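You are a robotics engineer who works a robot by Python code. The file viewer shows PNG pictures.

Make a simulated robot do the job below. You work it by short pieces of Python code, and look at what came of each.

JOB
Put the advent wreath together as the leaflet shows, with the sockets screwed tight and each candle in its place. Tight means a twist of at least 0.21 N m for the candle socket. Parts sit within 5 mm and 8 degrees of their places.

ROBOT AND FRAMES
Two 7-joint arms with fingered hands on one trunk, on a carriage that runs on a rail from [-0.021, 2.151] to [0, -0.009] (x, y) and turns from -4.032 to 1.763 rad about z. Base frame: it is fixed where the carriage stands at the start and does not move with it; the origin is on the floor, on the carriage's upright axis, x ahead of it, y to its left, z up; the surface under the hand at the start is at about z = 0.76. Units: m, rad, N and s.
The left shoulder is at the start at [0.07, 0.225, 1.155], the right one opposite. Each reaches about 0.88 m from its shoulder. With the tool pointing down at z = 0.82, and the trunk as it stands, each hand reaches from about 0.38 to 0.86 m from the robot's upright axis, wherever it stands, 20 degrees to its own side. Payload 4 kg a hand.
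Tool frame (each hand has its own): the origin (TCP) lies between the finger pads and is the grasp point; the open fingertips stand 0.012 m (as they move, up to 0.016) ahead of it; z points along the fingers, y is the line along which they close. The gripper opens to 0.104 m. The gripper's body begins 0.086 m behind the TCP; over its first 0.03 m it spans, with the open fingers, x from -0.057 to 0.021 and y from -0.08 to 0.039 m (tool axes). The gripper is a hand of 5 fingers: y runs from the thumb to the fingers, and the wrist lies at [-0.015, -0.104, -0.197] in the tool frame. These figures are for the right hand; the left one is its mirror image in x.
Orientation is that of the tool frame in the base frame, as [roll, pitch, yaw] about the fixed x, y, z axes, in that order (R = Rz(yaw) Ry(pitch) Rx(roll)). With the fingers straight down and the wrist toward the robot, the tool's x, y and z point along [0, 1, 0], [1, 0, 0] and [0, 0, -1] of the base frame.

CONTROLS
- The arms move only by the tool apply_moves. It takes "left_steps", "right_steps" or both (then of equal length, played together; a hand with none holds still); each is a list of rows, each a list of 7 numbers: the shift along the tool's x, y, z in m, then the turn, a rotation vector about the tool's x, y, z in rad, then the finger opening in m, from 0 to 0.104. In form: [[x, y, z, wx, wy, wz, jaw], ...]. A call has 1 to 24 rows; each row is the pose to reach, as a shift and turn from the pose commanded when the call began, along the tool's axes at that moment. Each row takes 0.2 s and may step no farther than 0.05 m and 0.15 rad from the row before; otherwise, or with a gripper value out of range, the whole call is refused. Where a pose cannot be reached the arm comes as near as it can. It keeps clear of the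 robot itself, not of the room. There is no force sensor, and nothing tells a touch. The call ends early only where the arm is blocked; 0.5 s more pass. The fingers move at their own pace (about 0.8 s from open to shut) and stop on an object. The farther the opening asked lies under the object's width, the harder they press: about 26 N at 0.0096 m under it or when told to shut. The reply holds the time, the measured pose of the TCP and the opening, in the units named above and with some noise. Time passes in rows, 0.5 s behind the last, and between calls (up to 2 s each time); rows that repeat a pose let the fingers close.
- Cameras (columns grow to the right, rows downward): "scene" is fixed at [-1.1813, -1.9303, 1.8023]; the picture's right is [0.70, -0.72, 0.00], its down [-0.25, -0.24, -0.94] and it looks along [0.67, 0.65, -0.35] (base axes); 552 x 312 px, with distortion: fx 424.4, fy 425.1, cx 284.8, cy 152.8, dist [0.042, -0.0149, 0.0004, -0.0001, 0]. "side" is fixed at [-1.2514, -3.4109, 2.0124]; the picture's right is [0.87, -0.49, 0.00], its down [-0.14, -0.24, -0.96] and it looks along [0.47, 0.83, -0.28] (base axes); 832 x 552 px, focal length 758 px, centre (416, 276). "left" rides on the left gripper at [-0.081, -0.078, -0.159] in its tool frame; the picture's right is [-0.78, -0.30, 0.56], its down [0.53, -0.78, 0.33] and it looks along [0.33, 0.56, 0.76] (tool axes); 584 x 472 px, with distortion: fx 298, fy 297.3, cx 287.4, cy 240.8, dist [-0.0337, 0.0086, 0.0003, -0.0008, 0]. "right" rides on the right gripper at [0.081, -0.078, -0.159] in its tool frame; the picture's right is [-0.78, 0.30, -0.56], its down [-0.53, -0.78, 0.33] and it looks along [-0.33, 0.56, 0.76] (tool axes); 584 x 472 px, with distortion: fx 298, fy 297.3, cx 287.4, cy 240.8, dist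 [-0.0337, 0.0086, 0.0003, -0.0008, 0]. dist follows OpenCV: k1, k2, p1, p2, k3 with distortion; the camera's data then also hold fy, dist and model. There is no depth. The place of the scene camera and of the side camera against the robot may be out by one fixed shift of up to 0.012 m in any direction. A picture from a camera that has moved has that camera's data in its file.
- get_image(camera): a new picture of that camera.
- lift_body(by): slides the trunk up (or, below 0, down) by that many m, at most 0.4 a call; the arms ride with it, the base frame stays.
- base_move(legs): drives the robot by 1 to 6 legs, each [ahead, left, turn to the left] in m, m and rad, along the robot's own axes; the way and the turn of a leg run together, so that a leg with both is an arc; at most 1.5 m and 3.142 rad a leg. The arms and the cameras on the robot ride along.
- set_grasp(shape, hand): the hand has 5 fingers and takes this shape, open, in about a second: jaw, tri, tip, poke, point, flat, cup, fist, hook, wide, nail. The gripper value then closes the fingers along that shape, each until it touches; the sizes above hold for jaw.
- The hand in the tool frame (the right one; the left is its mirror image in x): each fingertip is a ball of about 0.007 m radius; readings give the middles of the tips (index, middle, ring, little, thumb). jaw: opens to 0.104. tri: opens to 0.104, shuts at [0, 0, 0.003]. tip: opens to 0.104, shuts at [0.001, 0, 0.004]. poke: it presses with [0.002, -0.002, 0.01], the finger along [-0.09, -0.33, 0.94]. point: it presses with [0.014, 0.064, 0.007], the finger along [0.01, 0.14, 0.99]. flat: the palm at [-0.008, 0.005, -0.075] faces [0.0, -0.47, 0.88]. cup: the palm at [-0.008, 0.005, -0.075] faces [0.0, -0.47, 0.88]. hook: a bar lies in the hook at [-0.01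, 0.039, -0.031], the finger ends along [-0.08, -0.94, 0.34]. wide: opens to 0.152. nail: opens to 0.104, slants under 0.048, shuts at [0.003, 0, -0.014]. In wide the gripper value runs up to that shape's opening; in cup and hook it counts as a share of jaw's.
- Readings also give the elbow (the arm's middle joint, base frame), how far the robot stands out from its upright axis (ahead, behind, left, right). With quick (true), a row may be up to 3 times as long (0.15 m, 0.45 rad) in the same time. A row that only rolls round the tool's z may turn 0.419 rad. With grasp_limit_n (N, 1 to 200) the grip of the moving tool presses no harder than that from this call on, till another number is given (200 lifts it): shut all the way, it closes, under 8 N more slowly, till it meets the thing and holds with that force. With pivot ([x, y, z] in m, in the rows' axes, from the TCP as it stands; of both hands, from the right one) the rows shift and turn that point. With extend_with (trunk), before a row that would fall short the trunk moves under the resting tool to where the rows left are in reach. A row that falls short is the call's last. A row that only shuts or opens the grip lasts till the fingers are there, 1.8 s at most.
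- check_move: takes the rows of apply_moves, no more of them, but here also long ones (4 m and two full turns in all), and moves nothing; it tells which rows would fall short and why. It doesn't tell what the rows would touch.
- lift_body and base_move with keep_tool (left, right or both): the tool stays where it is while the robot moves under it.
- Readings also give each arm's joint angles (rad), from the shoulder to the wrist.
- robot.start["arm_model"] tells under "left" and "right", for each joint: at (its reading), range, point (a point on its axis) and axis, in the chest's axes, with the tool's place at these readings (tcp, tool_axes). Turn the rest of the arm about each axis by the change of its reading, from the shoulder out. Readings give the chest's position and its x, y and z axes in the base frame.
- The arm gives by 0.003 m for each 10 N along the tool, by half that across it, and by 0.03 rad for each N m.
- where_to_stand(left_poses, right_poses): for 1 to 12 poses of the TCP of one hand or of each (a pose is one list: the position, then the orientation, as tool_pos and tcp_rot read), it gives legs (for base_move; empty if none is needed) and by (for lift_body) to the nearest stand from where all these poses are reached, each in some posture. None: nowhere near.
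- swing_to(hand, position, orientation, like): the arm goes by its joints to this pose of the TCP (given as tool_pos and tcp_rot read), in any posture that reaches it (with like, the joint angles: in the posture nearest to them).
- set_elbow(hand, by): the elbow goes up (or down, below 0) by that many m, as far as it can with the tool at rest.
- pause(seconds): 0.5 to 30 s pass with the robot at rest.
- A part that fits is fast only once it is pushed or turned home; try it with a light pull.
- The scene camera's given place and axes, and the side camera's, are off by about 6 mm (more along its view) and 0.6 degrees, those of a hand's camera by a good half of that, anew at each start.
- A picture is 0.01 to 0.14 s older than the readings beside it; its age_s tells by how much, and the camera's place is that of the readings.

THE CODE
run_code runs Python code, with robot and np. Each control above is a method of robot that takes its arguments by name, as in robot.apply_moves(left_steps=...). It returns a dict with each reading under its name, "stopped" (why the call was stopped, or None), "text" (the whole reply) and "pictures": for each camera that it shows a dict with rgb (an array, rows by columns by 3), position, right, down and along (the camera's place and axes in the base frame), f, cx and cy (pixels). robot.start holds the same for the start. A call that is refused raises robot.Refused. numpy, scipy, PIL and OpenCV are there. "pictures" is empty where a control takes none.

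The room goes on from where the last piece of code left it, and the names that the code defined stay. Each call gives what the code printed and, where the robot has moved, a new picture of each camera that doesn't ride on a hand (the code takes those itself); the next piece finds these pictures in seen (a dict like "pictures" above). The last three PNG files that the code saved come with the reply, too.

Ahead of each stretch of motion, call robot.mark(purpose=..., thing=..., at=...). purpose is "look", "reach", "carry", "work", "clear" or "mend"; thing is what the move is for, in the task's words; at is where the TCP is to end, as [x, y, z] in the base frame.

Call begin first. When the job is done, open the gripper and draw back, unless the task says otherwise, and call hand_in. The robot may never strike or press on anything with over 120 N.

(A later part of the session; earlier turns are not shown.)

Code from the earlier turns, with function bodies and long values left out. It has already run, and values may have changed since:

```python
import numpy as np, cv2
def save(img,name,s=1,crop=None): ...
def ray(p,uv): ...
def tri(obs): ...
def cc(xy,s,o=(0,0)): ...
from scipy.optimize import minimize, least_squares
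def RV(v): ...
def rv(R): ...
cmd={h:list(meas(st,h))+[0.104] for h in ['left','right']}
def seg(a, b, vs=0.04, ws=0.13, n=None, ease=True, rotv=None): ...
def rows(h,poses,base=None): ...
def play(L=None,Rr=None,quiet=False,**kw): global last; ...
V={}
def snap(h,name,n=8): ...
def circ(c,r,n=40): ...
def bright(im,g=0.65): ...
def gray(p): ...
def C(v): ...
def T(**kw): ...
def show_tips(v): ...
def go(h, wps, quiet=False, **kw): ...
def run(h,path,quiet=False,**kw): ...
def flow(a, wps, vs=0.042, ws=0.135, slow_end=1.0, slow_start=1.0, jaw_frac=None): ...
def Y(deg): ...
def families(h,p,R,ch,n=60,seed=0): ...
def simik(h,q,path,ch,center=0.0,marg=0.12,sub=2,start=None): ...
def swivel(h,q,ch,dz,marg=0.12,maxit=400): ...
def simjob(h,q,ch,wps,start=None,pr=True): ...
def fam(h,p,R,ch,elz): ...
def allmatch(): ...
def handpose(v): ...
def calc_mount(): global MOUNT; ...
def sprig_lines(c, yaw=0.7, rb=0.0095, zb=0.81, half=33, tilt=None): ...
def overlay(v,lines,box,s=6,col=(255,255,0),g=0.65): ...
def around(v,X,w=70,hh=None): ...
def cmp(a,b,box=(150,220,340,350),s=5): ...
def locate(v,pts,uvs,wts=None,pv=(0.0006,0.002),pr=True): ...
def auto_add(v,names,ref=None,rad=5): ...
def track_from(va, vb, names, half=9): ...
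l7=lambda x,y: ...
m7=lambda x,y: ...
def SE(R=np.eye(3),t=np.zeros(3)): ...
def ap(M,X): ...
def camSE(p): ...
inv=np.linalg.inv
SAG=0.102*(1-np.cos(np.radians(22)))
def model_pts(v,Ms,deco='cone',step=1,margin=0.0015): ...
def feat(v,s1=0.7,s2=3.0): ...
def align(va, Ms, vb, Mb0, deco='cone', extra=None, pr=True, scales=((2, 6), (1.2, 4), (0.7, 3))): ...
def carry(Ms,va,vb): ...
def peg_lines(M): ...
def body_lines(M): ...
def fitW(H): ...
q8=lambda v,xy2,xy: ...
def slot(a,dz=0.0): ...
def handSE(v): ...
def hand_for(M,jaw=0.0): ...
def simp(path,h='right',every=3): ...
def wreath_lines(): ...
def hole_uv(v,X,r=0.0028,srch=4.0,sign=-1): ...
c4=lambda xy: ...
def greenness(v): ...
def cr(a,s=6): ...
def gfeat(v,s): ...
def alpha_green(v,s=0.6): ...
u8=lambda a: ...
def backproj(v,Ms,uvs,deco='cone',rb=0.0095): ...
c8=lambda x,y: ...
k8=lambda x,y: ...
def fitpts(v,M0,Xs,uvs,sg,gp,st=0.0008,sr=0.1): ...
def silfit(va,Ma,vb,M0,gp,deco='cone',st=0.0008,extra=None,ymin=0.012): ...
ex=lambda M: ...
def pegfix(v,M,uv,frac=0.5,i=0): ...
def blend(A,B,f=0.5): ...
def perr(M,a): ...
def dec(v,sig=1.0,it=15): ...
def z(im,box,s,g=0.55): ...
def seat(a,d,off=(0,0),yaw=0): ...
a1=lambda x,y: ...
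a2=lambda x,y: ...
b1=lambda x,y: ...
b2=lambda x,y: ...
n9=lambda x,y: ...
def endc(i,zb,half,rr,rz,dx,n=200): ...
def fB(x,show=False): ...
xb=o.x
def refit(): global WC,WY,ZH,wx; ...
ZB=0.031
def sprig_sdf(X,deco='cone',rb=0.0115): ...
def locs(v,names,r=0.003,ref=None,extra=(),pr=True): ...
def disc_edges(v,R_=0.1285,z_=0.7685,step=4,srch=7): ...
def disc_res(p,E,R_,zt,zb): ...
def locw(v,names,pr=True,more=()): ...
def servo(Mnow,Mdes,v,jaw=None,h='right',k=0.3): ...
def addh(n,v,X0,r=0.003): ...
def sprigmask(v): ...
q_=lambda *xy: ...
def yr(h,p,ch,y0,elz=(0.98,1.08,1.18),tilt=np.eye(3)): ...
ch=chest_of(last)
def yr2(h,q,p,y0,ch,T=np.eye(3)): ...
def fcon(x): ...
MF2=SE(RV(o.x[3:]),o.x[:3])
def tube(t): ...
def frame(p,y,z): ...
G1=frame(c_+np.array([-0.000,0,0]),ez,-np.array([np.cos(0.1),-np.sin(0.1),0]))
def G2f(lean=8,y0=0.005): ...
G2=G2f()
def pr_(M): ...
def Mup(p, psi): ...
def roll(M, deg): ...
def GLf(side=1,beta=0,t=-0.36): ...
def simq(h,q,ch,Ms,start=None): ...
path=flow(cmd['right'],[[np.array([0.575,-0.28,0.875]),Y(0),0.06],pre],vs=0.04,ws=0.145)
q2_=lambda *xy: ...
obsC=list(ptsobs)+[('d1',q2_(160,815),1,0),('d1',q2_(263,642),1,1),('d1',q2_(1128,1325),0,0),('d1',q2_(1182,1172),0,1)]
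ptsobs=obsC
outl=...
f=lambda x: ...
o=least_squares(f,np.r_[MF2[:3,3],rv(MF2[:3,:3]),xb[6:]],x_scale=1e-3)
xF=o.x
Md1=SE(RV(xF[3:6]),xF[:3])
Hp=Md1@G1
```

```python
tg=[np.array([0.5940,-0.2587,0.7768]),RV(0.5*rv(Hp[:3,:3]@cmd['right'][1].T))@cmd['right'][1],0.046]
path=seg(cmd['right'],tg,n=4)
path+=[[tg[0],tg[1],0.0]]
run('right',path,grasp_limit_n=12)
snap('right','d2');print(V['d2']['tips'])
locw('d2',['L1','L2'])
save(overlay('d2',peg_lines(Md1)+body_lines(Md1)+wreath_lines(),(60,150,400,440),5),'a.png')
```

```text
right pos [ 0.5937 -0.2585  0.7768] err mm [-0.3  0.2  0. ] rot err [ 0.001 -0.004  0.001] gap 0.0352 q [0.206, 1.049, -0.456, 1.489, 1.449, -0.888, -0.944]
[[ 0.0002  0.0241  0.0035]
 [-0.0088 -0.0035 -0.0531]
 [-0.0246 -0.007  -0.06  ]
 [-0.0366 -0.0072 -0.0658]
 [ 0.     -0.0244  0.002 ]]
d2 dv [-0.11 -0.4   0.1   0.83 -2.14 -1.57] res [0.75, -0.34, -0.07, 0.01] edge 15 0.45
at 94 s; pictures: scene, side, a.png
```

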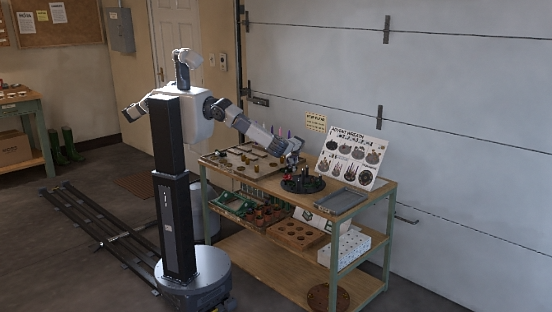

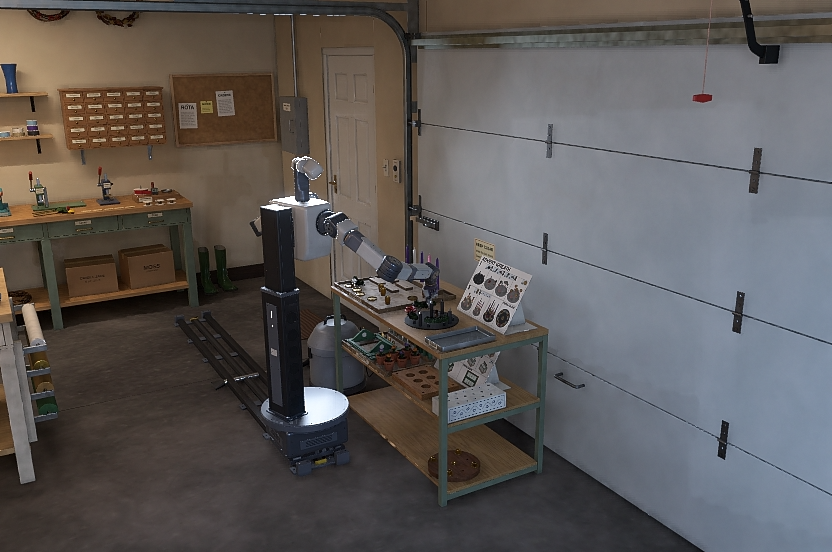

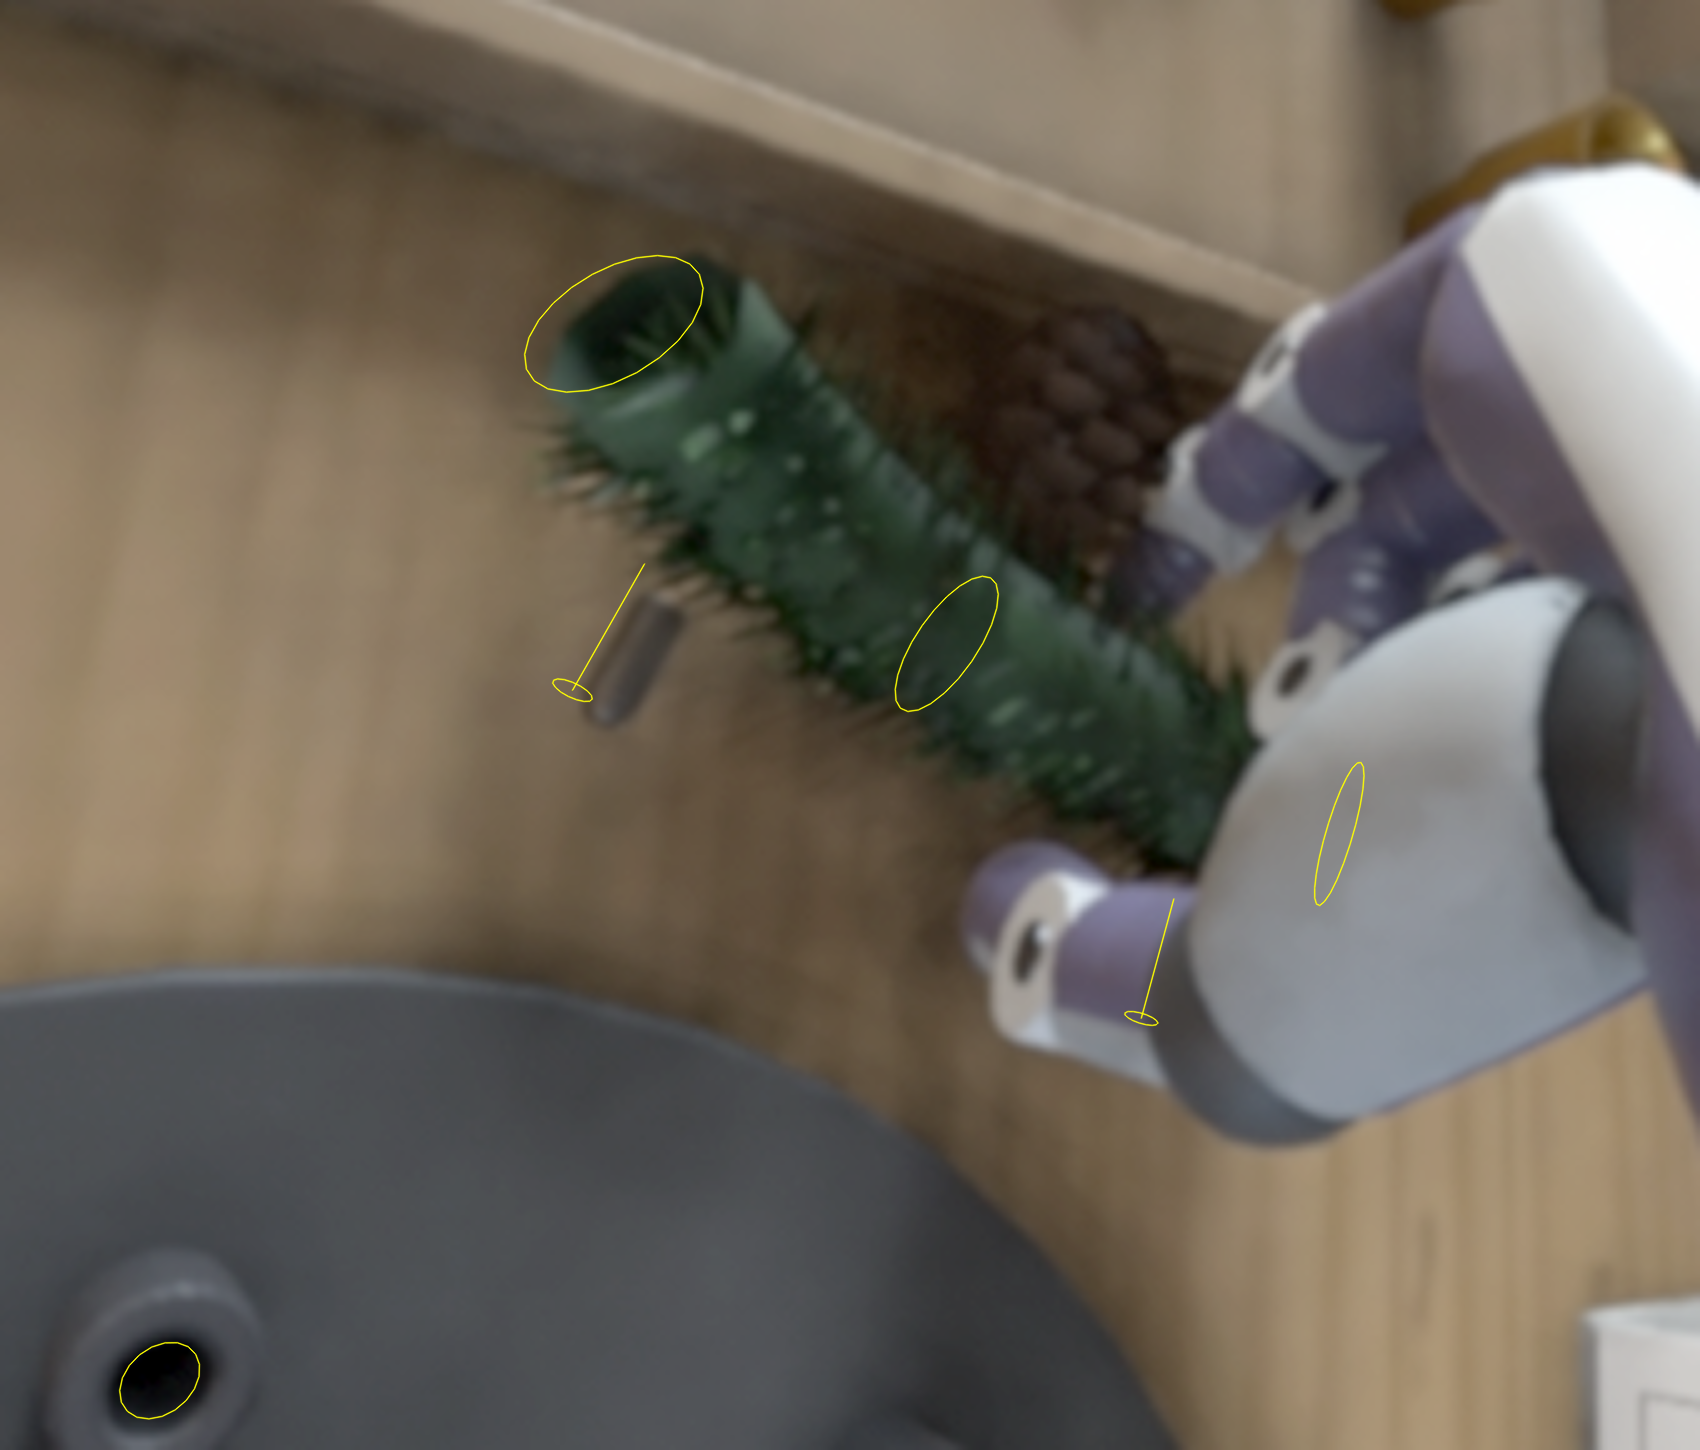

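```python
Md2=align('d1',Md1,'d2',Md1)
print(np.round(ap(inv(Md2)@handSE('d2'),V['d2']['tips'])*1000,1));print(np.round(Md2,4))
save(overlay('d2',peg_lines(Md2)+body_lines(Md2),(140,180,340,380),7,g=0.5),'a.png')
```

```text
align d1 d2 n 6562 ncc 0.56 d mm [ 1.82  2.92 -1.19] deg [0.35 1.03 1.81] peg sd mm [0.25 0.16 0.45 0.25 0.22 0.67]
[[-9.2 21.7 56.8]
 [47.4 22.4 27.9]
 [56.4 37.1 24.1]
 [63.8 48.1 23.7]
 [-8.9 21.5  8.3]]
[[ 0.0793  0.9264  0.3681  0.5628]
 [ 0.0925 -0.3745  0.9226 -0.2796]
 [ 0.9925 -0.0391 -0.1154  0.7873]
 [ 0.      0.      0.      1.    ]]
at 94 s; pictures: a.png
```

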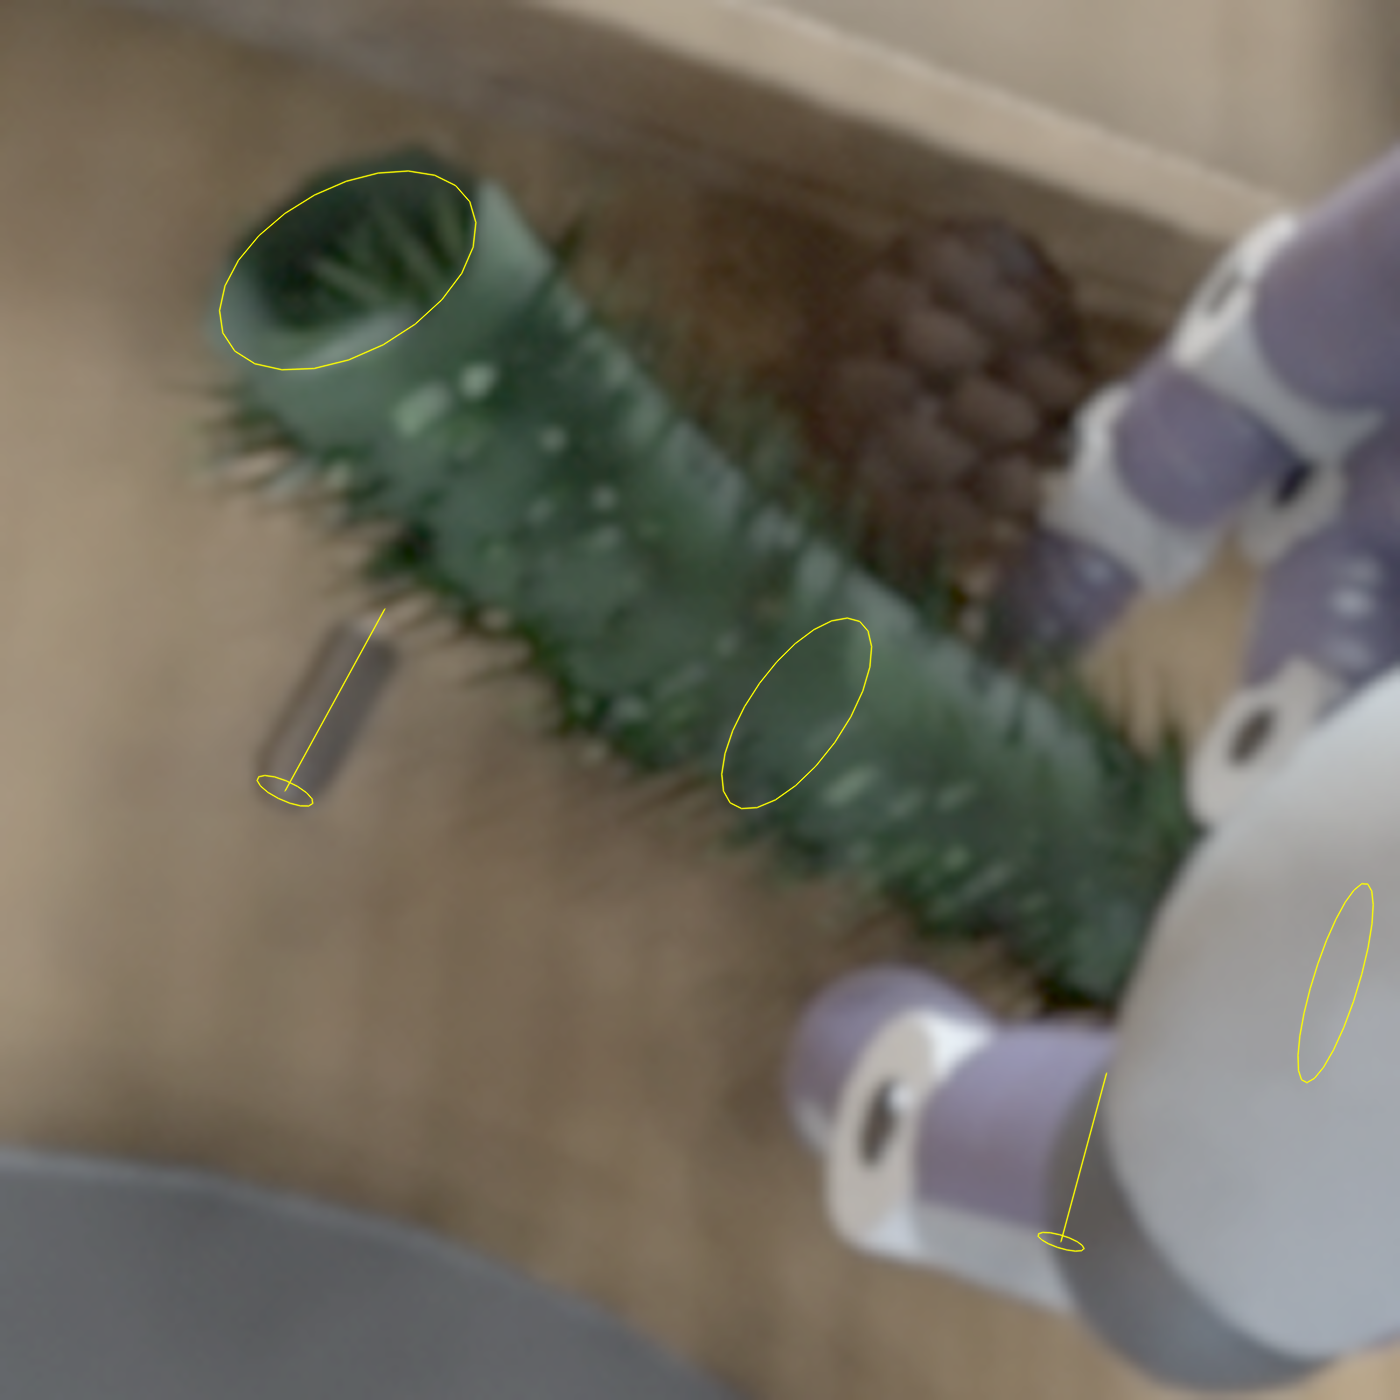

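```python
Gcur=inv(Md2)@handSE('d2')
Mh=Mup((0.545,-0.07,0.94),52);GL=GLf(-1,20)
M1=roll(Mh,-90)
Hr=M1@Gcur;print(np.round(Hr,3))
A=M1@GL;Apre=A@SE(t=np.array([0,0,-0.06]))
pR=flow(cmd['right'],[[cmd['right'][0]+[0,-0.003,0.06],cmd['right'][1],0.0],[*pr_(Hr),0.0]],vs=0.03,ws=0.1)
cl=[cmd['left'][0],cmd['left'][1],0.104]
pL=flow(cl,[[*pr_(Apre),0.05]],vs=0.043,ws=0.135)
print(len(pR),len(pL));o=simp(pR);oL=simp(pL,'left')
print(simq('left',oL[-1][0],ch,[A,roll(Mh,-45)@GL,Mh@GL,Mh@GL@SE(t=np.array([0,0,-0.07]))]))
print(simq('right',o[-1][0],ch,[Mh@G2,slot(90,0.06)@G2,slot(90,-0.013)@G2]))
c=robot.check_move(left_steps=rows('left',[pL[len(pL)//2],pL[-1],[*pr_(A),0.05],[*pr_(A),0.02],[*pr_(A),0.02],[*pr_(roll(Mh,-45)@GL),0.02],[*pr_(Mh@GL),0.02],[*pr_(Mh@GL),0.02]]),right_steps=rows('right',[pR[len(pR)//2],pR[-1],pR[-1],pR[-1]]+[[Hr[:3,3]+[0,0,0.06],Hr[:3,:3],0.05]]*3+[[*pr_(Mh@G2),0.04]]));print(c['text'][-700:])
```

```text
[[-0.776  0.618  0.126  0.559]
 [ 0.615  0.786 -0.07  -0.087]
 [-0.142  0.024 -0.99   0.935]
 [ 0.     0.     0.     1.   ]]
11 14
0 [ 0.21  1.07 -0.45  1.51  1.46 -0.9  -0.93] [ 0.27 -0.46  1.07] 0.0002 m 1.01
3 [ 0.22  1.16 -0.42  1.7   1.42 -0.93 -0.7 ] [ 0.27 -0.47  1.1 ] 0.0000 m 0.81
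6 [ 0.28  1.12 -0.45  1.92  1.14 -0.97 -0.27] [ 0.28 -0.46  1.09] 0.0000 m 0.59
9 [ 0.39  0.97 -0.49  2.08  0.88 -1.16  0.07] [ 0.3  -0.43  1.06] 0.0000 m 0.43
10 [ 0.41  0.95 -0.5   2.1   0.86 -1.18  0.1 ] [ 0.31 -0.42  1.06] 0.0000 m 0.42
0 [ 0.48  1.08 -0.22  1.91  1.36 -1.32 -0.16] [0.   0.55 1.1 ] 0.0000 m 0.60
3 [ 0.3   0.92 -0.19  2.07  1.34 -1.07 -0.15] [-0.    0.52  1.04] 0.0000 m 0.44
6 [ 0.2   0.68 -0.29  2.11  1.3  -0.82 -0.31] [0.01 0.46 0.98] 0.0000 m 0.40
9 [ 0.16  0.41 -0.46  1.97  1.49 -0.61 -0.77] [0.03 0.38 0.93] 0.0002 m 0.54
12 [ 0.12  0.06 -0.5   1.66  1.9  -0.72 -1.49] [0.05 0.26 0.9 ] 0.0001 m 0.46
13 [ 0.12  0.01 -0.49  1.61  1.93 -0.76 -1.57] [0.06 0.25 0.9 ] 0.0000 m 0.41
(np.float64(3.147540431197928e-05), np.float64(0.2760575770113438), np.float64(1.5797725764869186), [array([ 0.1759, -0.1254, -0.5136,  1.4133,  1.9344, -0.7565, -1.6912]), array([ 0.3058,  0.0244, -0.7102,  1.5995,  1.5105, -0.6761, -1.8187]), array([ 0.3974,  0.0857, -0.9109,  1.7679,  0.8161, -0.6925, -1.7711]), array([ 0.2776,  0.1775, -0.89  ,  2.0371,  0.7039, -0.7936, -1.663 ])], [array([0.0885, 0.2093, 0.9075]), array([0.1134, 0.2669, 0.9155]), array([0.1329, 0.2918, 0.9265]), array([0.0869, 0.3104, 0.9143])])
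(np.float64(0.0002538965556619579), np.float64(0.41708121340379867), np.float64(1.927333905135371), [array([ 0.3164,  0.9868, -0.4173,  2.0962,  1.0029, -1.0206,  0.0848]), array([-0.3529,  1.3547,  0.0308,  1.53  ,  2.2039, -0.958 , -1.4291]), array([-0.1262,  1.1935, -0.2018,  1.3792,  2.1062, -0.9697, -1.523 ])], [array([ 0.2913, -0.4365,  1.0564]), array([ 0.2268, -0.5121,  1.1605]), array([ 0.2306, -0.4925,  1.1049])])
every row is in reach
left fingertips at the last pose, as now bent (base frame): [[0.497, -0.107, 0.932], [0.504, -0.11, 0.948], [0.505, -0.111, 0.965], [0.494, -0.105, 0.986], [0.533, 0.005, 0.938]]
right fingertips at the last pose, as now bent (base frame): [[0.564, -0.054, 0.939], [0.549, -0.088, 0.992], [0.559, -0.101, 0.998], [0.567, -0.108, 1.004], [0.535, -0.092, 0.935]]
at 94 s; pictures: scene, side
```

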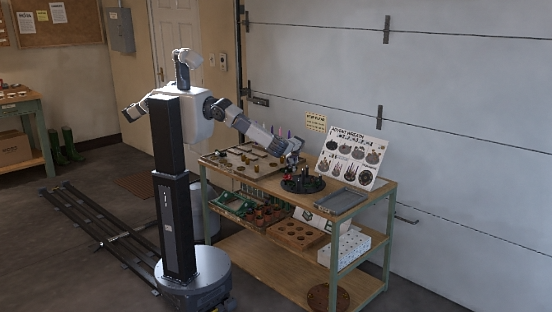

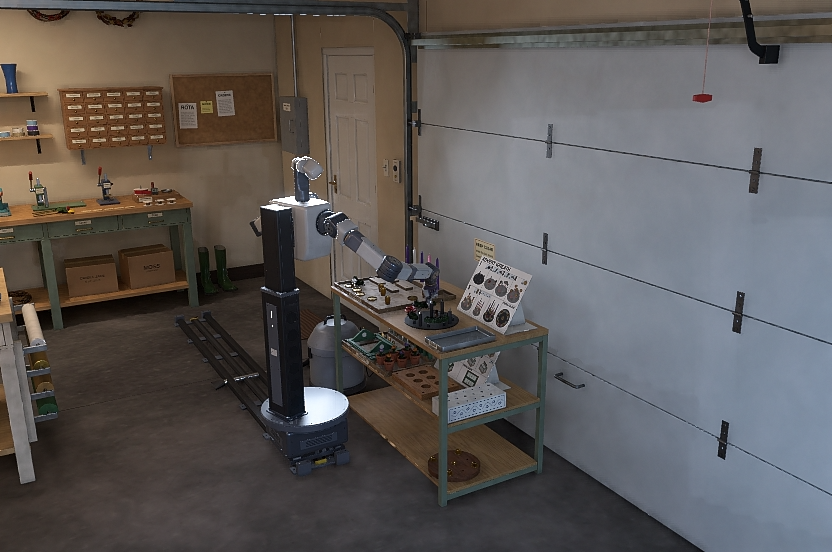

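```python
robot.mark(purpose='mend',thing='fallen pine cone sprig',at=[float(x) for x in Hr[:3,3]])
last=robot.set_grasp(shape='tri',hand='left');cmd['left'][2]=0.104
pR=flow(cmd['right'],[[cmd['right'][0]+[0,-0.003,0.06],cmd['right'][1],0.0],[*pr_(Hr),0.0]],vs=0.026,ws=0.1)
play(L=pL,Rr=pR,grasp_limit_n=12)
snap('right','d3');snap('left','e1')
M3=carry(Md2,'d2','d3');M3=align('d2',Md2,'d3',M3)
print(np.round(ap(inv(M3)@handSE('d3'),V['d3']['tips'])*1000,1))
save(overlay('d3',peg_lines(M3)+body_lines(M3),(0,0,584,472),3),'a.png')
save(overlay('e1',peg_lines(M3)+body_lines(M3),(0,0,584,472),3),'b.png')
```

```text
left pos [ 0.4849 -0.0051  0.9596] err mm [ 1.2 -0.7 -0.3] rot err [ 0.004 -0.001  0.006] gap 0.0469 q [0.127, 0.014, -0.503, 1.609, 1.937, -0.74, -1.569]
right pos [ 0.5584 -0.0867  0.9355] err mm [-0.4  0.3  0.9] rot err [0.002 0.002 0.004] gap 0.0346 q [0.407, 0.951, -0.489, 2.098, 0.864, -1.19, 0.094]
align d2 d3 n 9498 ncc 0.58 d mm [-1.26 -0.15  0.63] deg [-0.69  0.32 -0.73] peg sd mm [0.21 0.08 0.31 0.28 0.18 0.5 ]
[[-8.4 21.5 56.4]
 [53.6 23.4 28.2]
 [62.5 37.7 25.6]
 [68.8 49.4 25.2]
 [-7.4 20.7  8.2]]
at 98 s; pictures: scene, side, a.png, b.png
```

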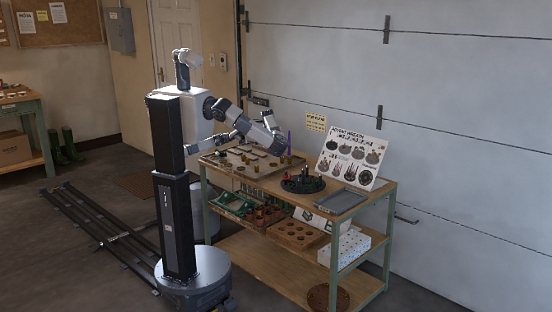

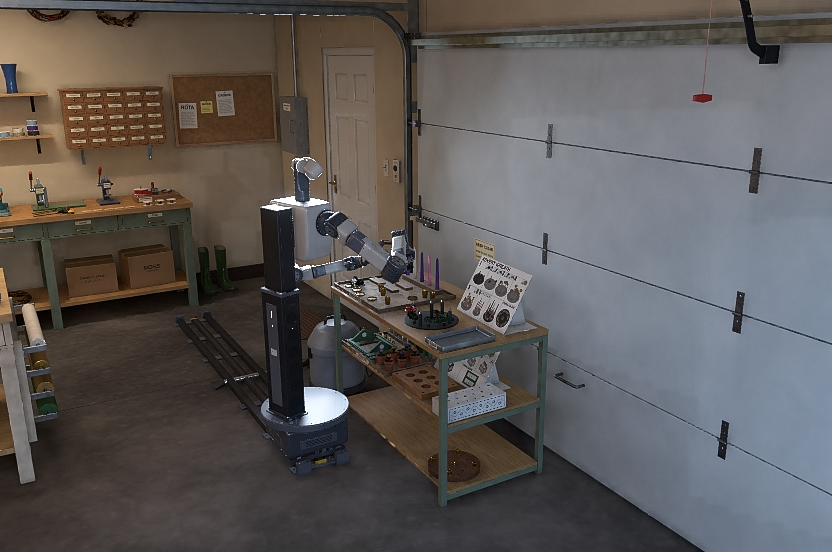

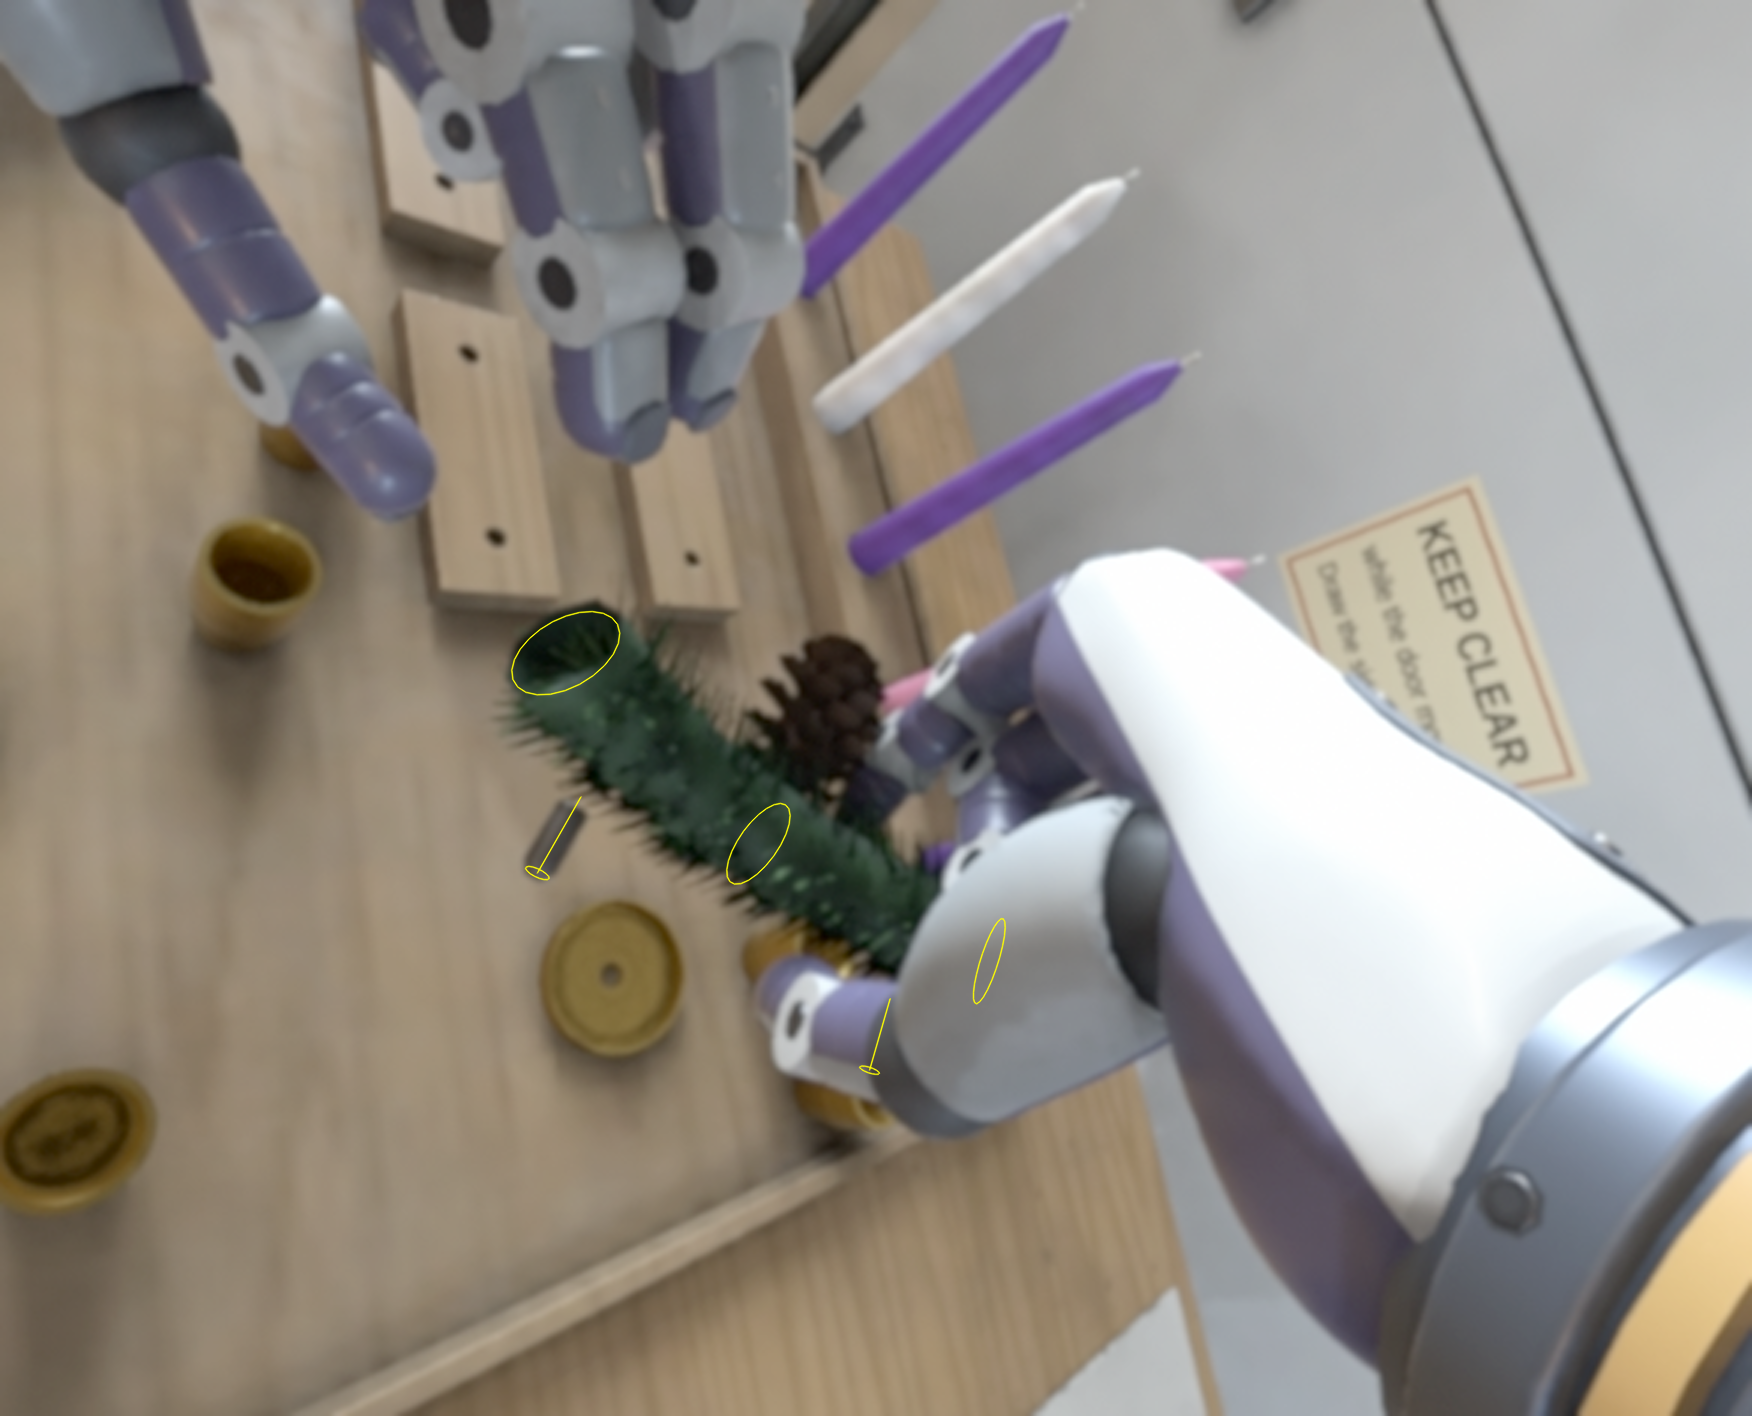

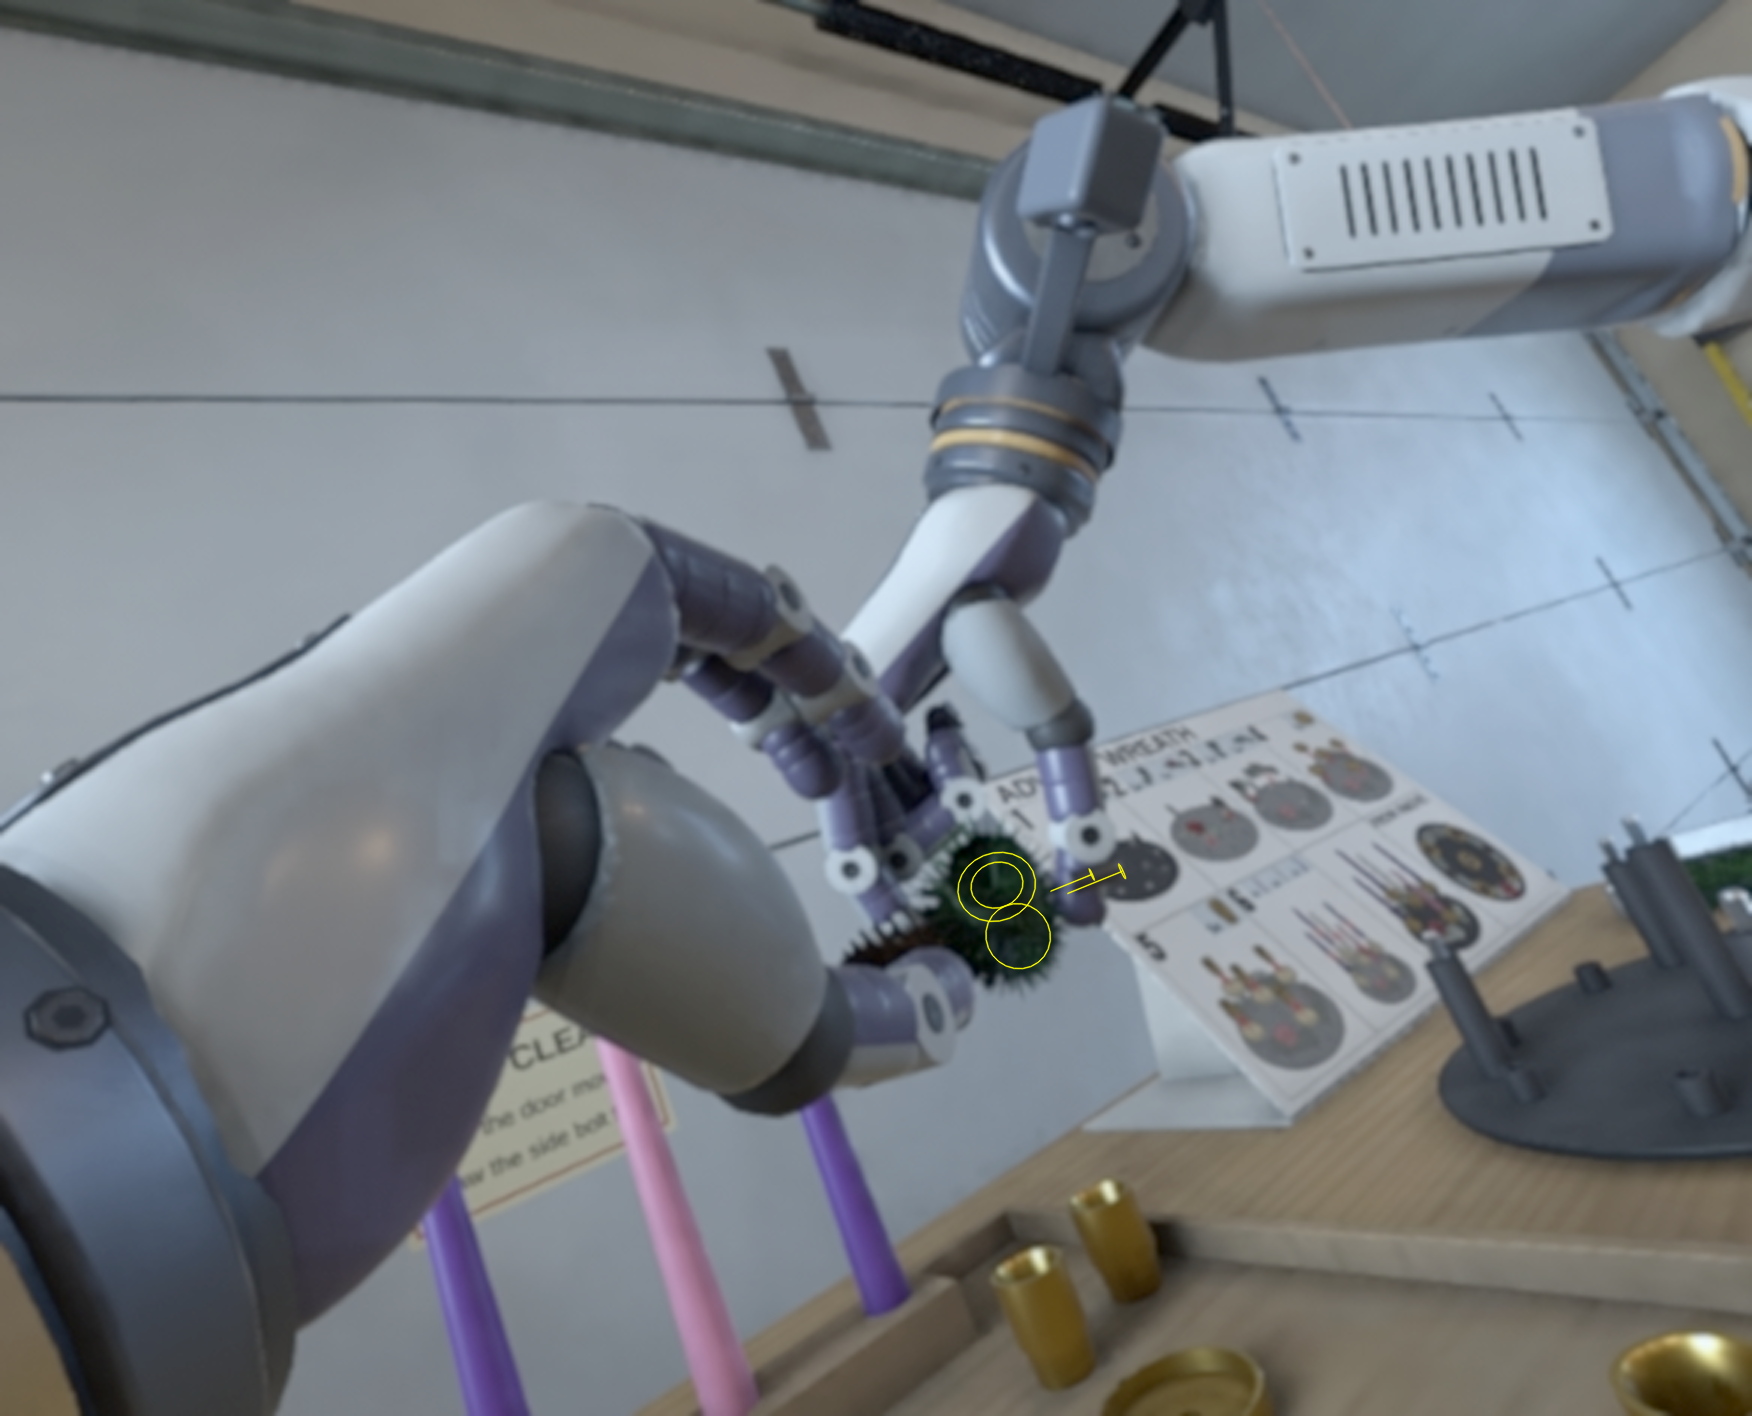

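```python
Hr_=handSE('d3');Hl_=handSE('e1')
for nm,a,b in [('mid PIP',(968,762),(900,860)),('mid DIP',(968,862),(965,798)),('idx DIP',(882,735),(850,870)),('th IP',(797,1018),(1090,835))]:
    X,e=tri([(C('d3'),cc(a,3)),(C('e1'),cc(b,3))]);print(nm,np.round(ap(inv(Hr_),X)*1000,1),e)
def onplane(v,uv,Hh,axis,val):
    o,d=ray(C(v),uv);Hi=inv(Hh);o=ap(Hi,o);d=Hi[:3,:3]@d;return o+d*(val-o[axis])/d[axis]
for nm,b,x in [('knuckle back',(848,640),0.0),('thumb MCP out',(1092,725),0.005),('thenar out',(1020,600),0.005),('palm base',(1065,540),0),('flange L',(925,480),-0.015),('flange R',(1092,510),-0.015),('wrist L',(962,300),-0.015),('wrist R',(1190,230),-0.015),('cam lo',(1075,235),0.081),('cam top',(1100,100),0.095),('thumb IP out',(1115,840),0.003)]:
    print(nm,np.round(onplane('e1',cc(b,3),Hr_,0,x)*1000))
print(V['e1']['tips'])
for nm,b,x in [('ring joint',(457,130),0.033),('mid DIP',(557,283),0.016),('mid PIP',(470,15),0.016)]:
    print(nm,np.round(onplane('d3',cc(b,3),Hl_,0,x)*1000))
im=overlay('d3',[ap(Hl_,circ(t,0.007)) for t in V['e1']['tips']],(0,0,320,220),5);save(im,'a.png')
save(bright(V['e1']['rgb'],0.6),'b.png',8,(250,150,400,350))
```

```text
mid PIP [ -2.3  24.3 -31.7] [0.0012, 0.0012]
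mid DIP [ -0.6  -3.  -43.1] [0.0011, 0.0011]
idx DIP [ 15.4  30.5 -30.4] [0.0108, 0.0108]
th IP [  9.  -34.1 -19. ] [0.0004, 0.0004]
knuckle back [   0.   14. -106.]
thumb MCP out [  5. -48. -51.]
thenar out [  5. -42. -97.]
palm base [   0.  -64. -110.]
flange L [ -15.  -31. -152.]
flange R [ -15.  -80. -119.]
wrist L [ -15.  -68. -208.]
wrist R [ -15. -150. -199.]
cam lo [  81.  -78. -163.]
cam top [  95.  -90. -184.]
thumb IP out [  3. -41. -14.]
[[-0.009   0.03    0.0048]
 [ 0.0088  0.0322  0.0041]
 [ 0.0258 -0.0074 -0.0565]
 [ 0.0363 -0.0085 -0.0621]
 [ 0.0002 -0.0302  0.0035]]
ring joint [ 33. -15. -40.]
mid DIP [ 16.   7. -10.]
mid PIP [ 16.  11. -45.]
at 98 s; pictures: a.png, b.png
```

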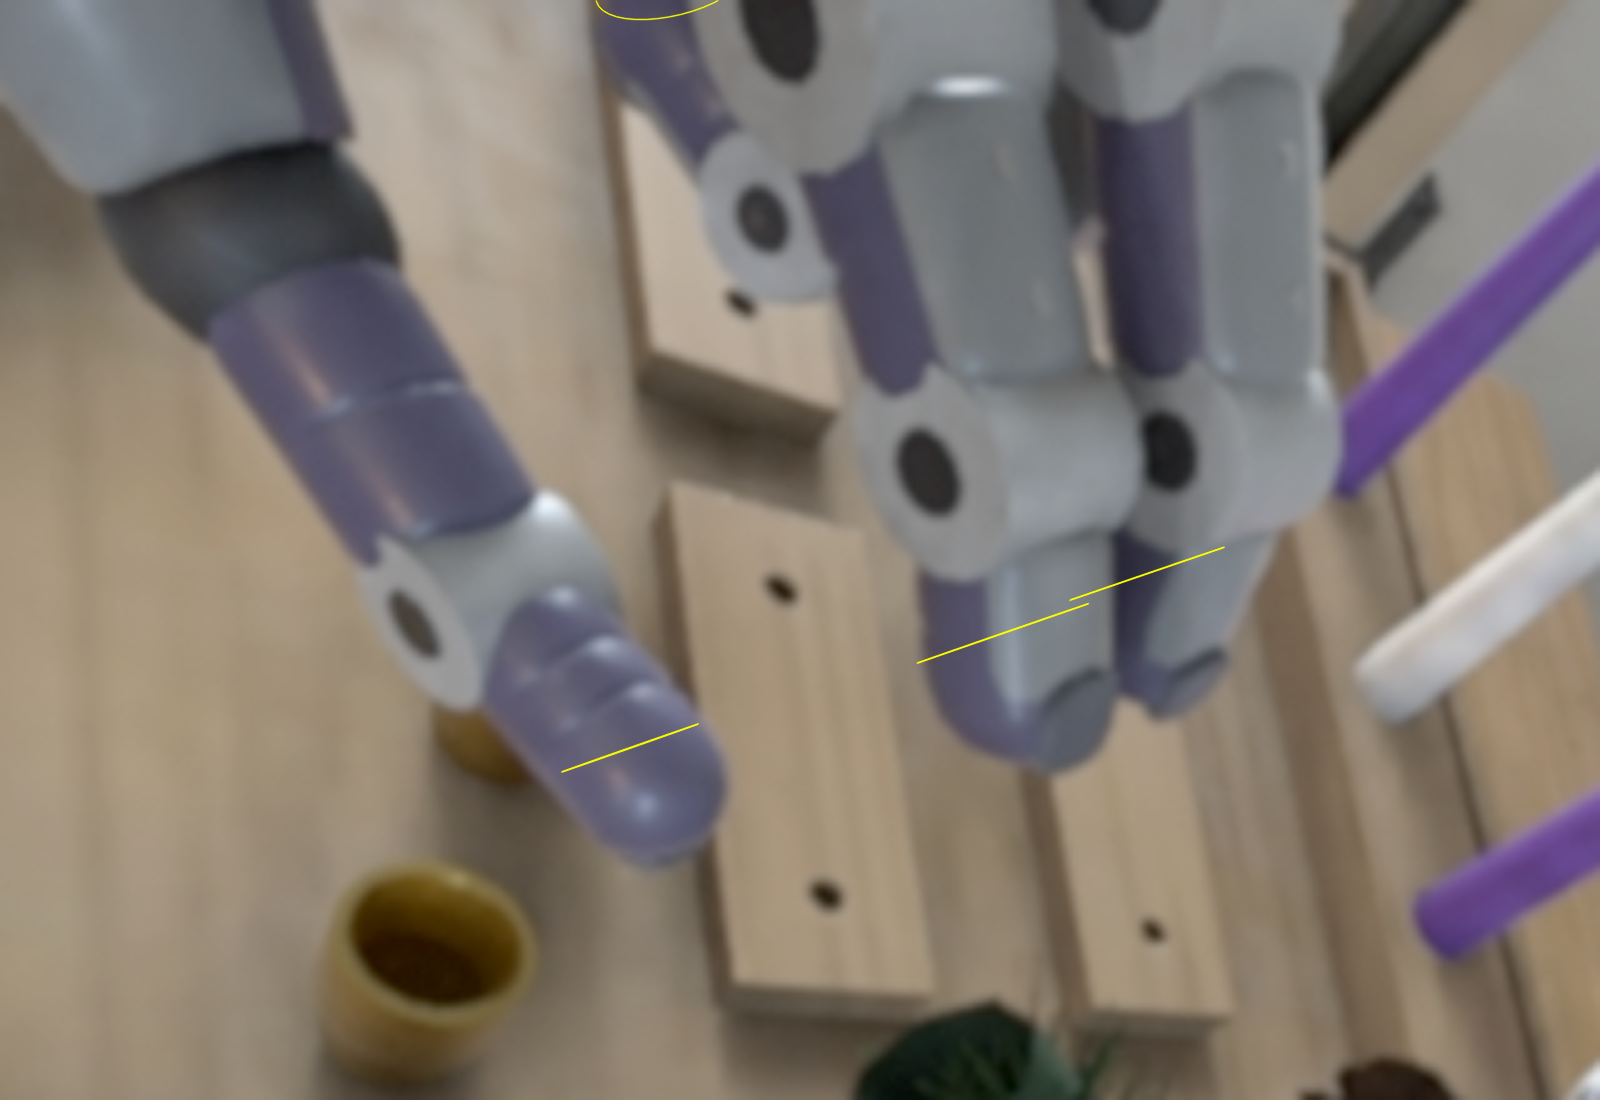

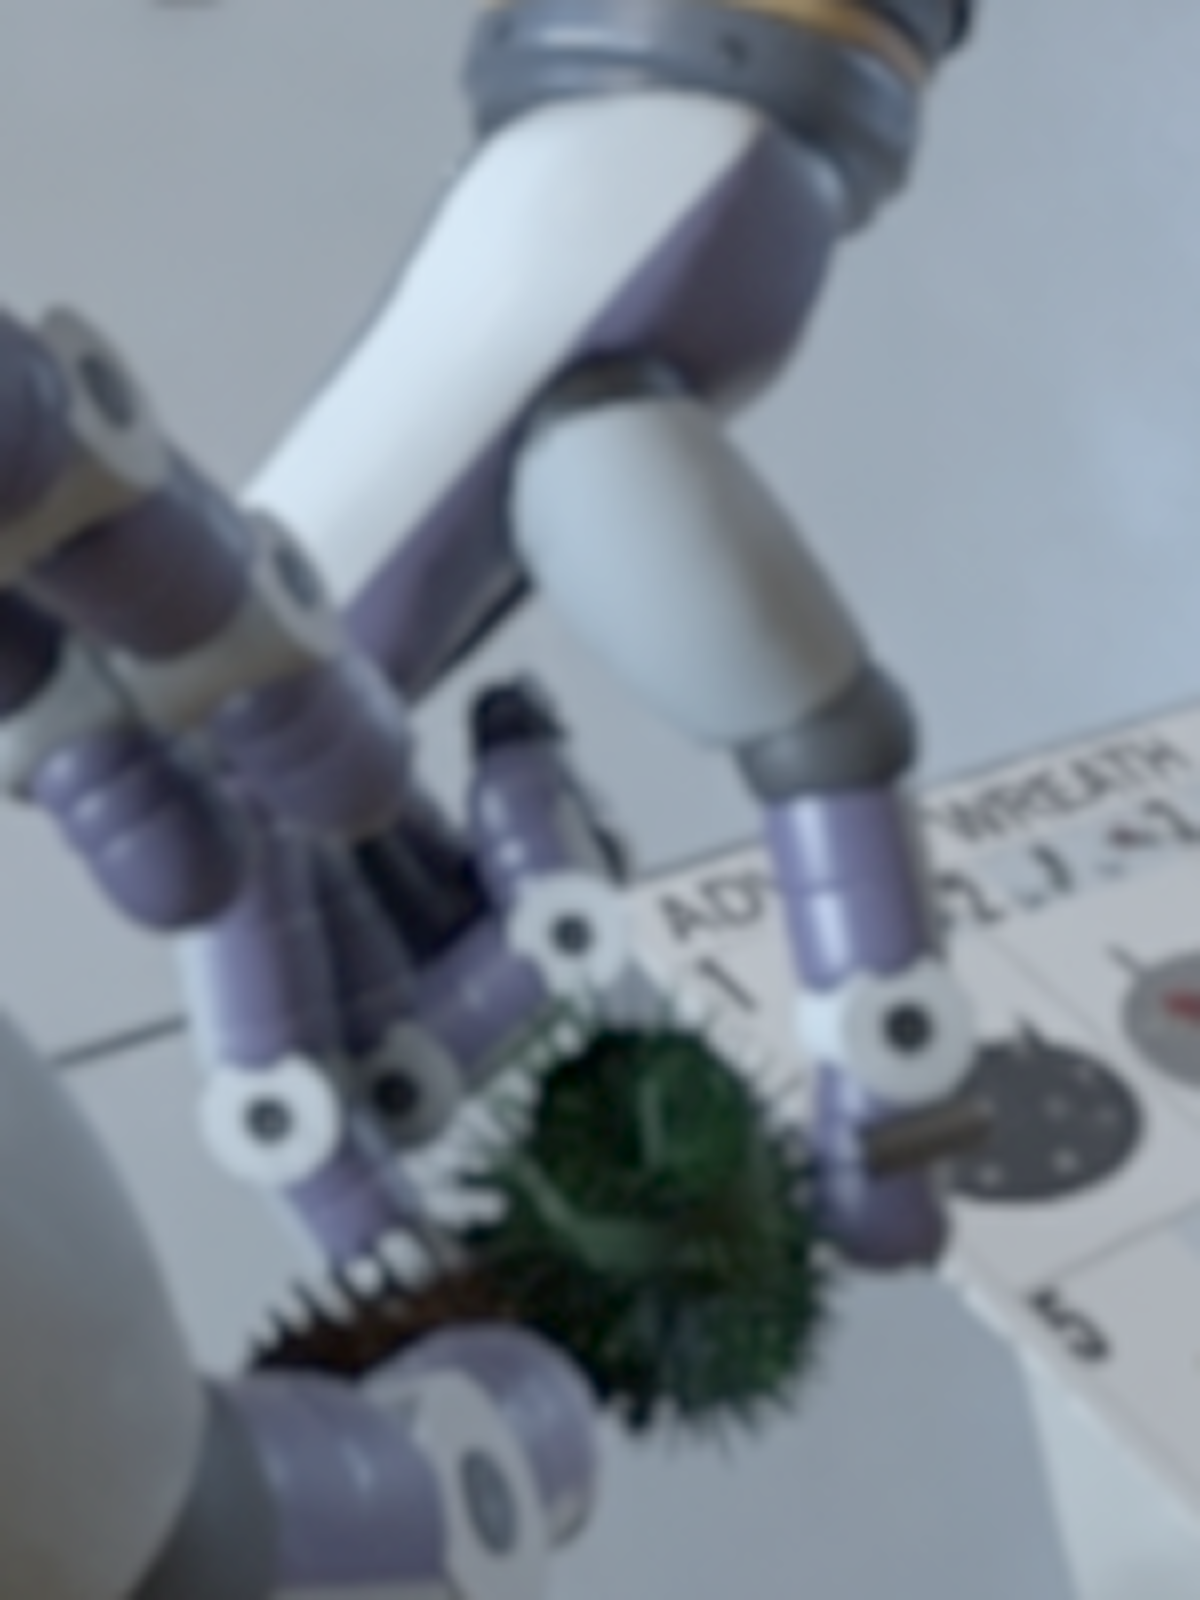

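```python
A=M3@GL
robot.mark(purpose='mend',thing='fallen pine cone sprig (left hand takes its end)',at=[float(x) for x in A[:3,3]])
tg=[*pr_(A),0.047]
run('left',seg(cmd['left'],tg,n=4)+[[tg[0],tg[1],0.0]],grasp_limit_n=14)
snap('right','d4');snap('left','e2');print(V['e2']['tips'],last['right_finger_gap'])
M4=align('d3',M3,'d4',M3)
print(np.round(ap(inv(M4)@handSE('e2'),V['e2']['tips'])*1000,1))
save(overlay('d4',peg_lines(M4),(80,80,380,380),5),'a.png')
save(overlay('e2',peg_lines(M4),(180,130,440,390),6),'b.png')
```

```text
left pos [ 0.5116 -0.0532  0.9362] err mm [-0.7  0.2 -1.3] rot err [-0.     0.004  0.005] gap 0.0325 q [0.22, -0.058, -0.606, 1.396, 2.093, -0.698, -1.775]
[[-0.0088  0.0218  0.0046]
 [ 0.0085  0.0248  0.0037]
 [ 0.0253 -0.0073 -0.0577]
 [ 0.0362 -0.0082 -0.0641]
 [ 0.0002 -0.0233  0.0033]] 0.0332
align d3 d4 n 7883 ncc 0.54 d mm [-3.14  0.45 -0.31] deg [ 1.03 -0.59 -3.43] peg sd mm [0.23 0.1  0.35 0.34 0.23 0.68]
[[ 23.6 -27.   22.6]
 [ 24.4 -20.9  39.1]
 [ 16.8 -80.9  76.8]
 [ 17.  -83.2  89.3]
 [-18.2 -43.6  32.2]]
at 101 s; pictures: scene, side, a.png, b.png
```

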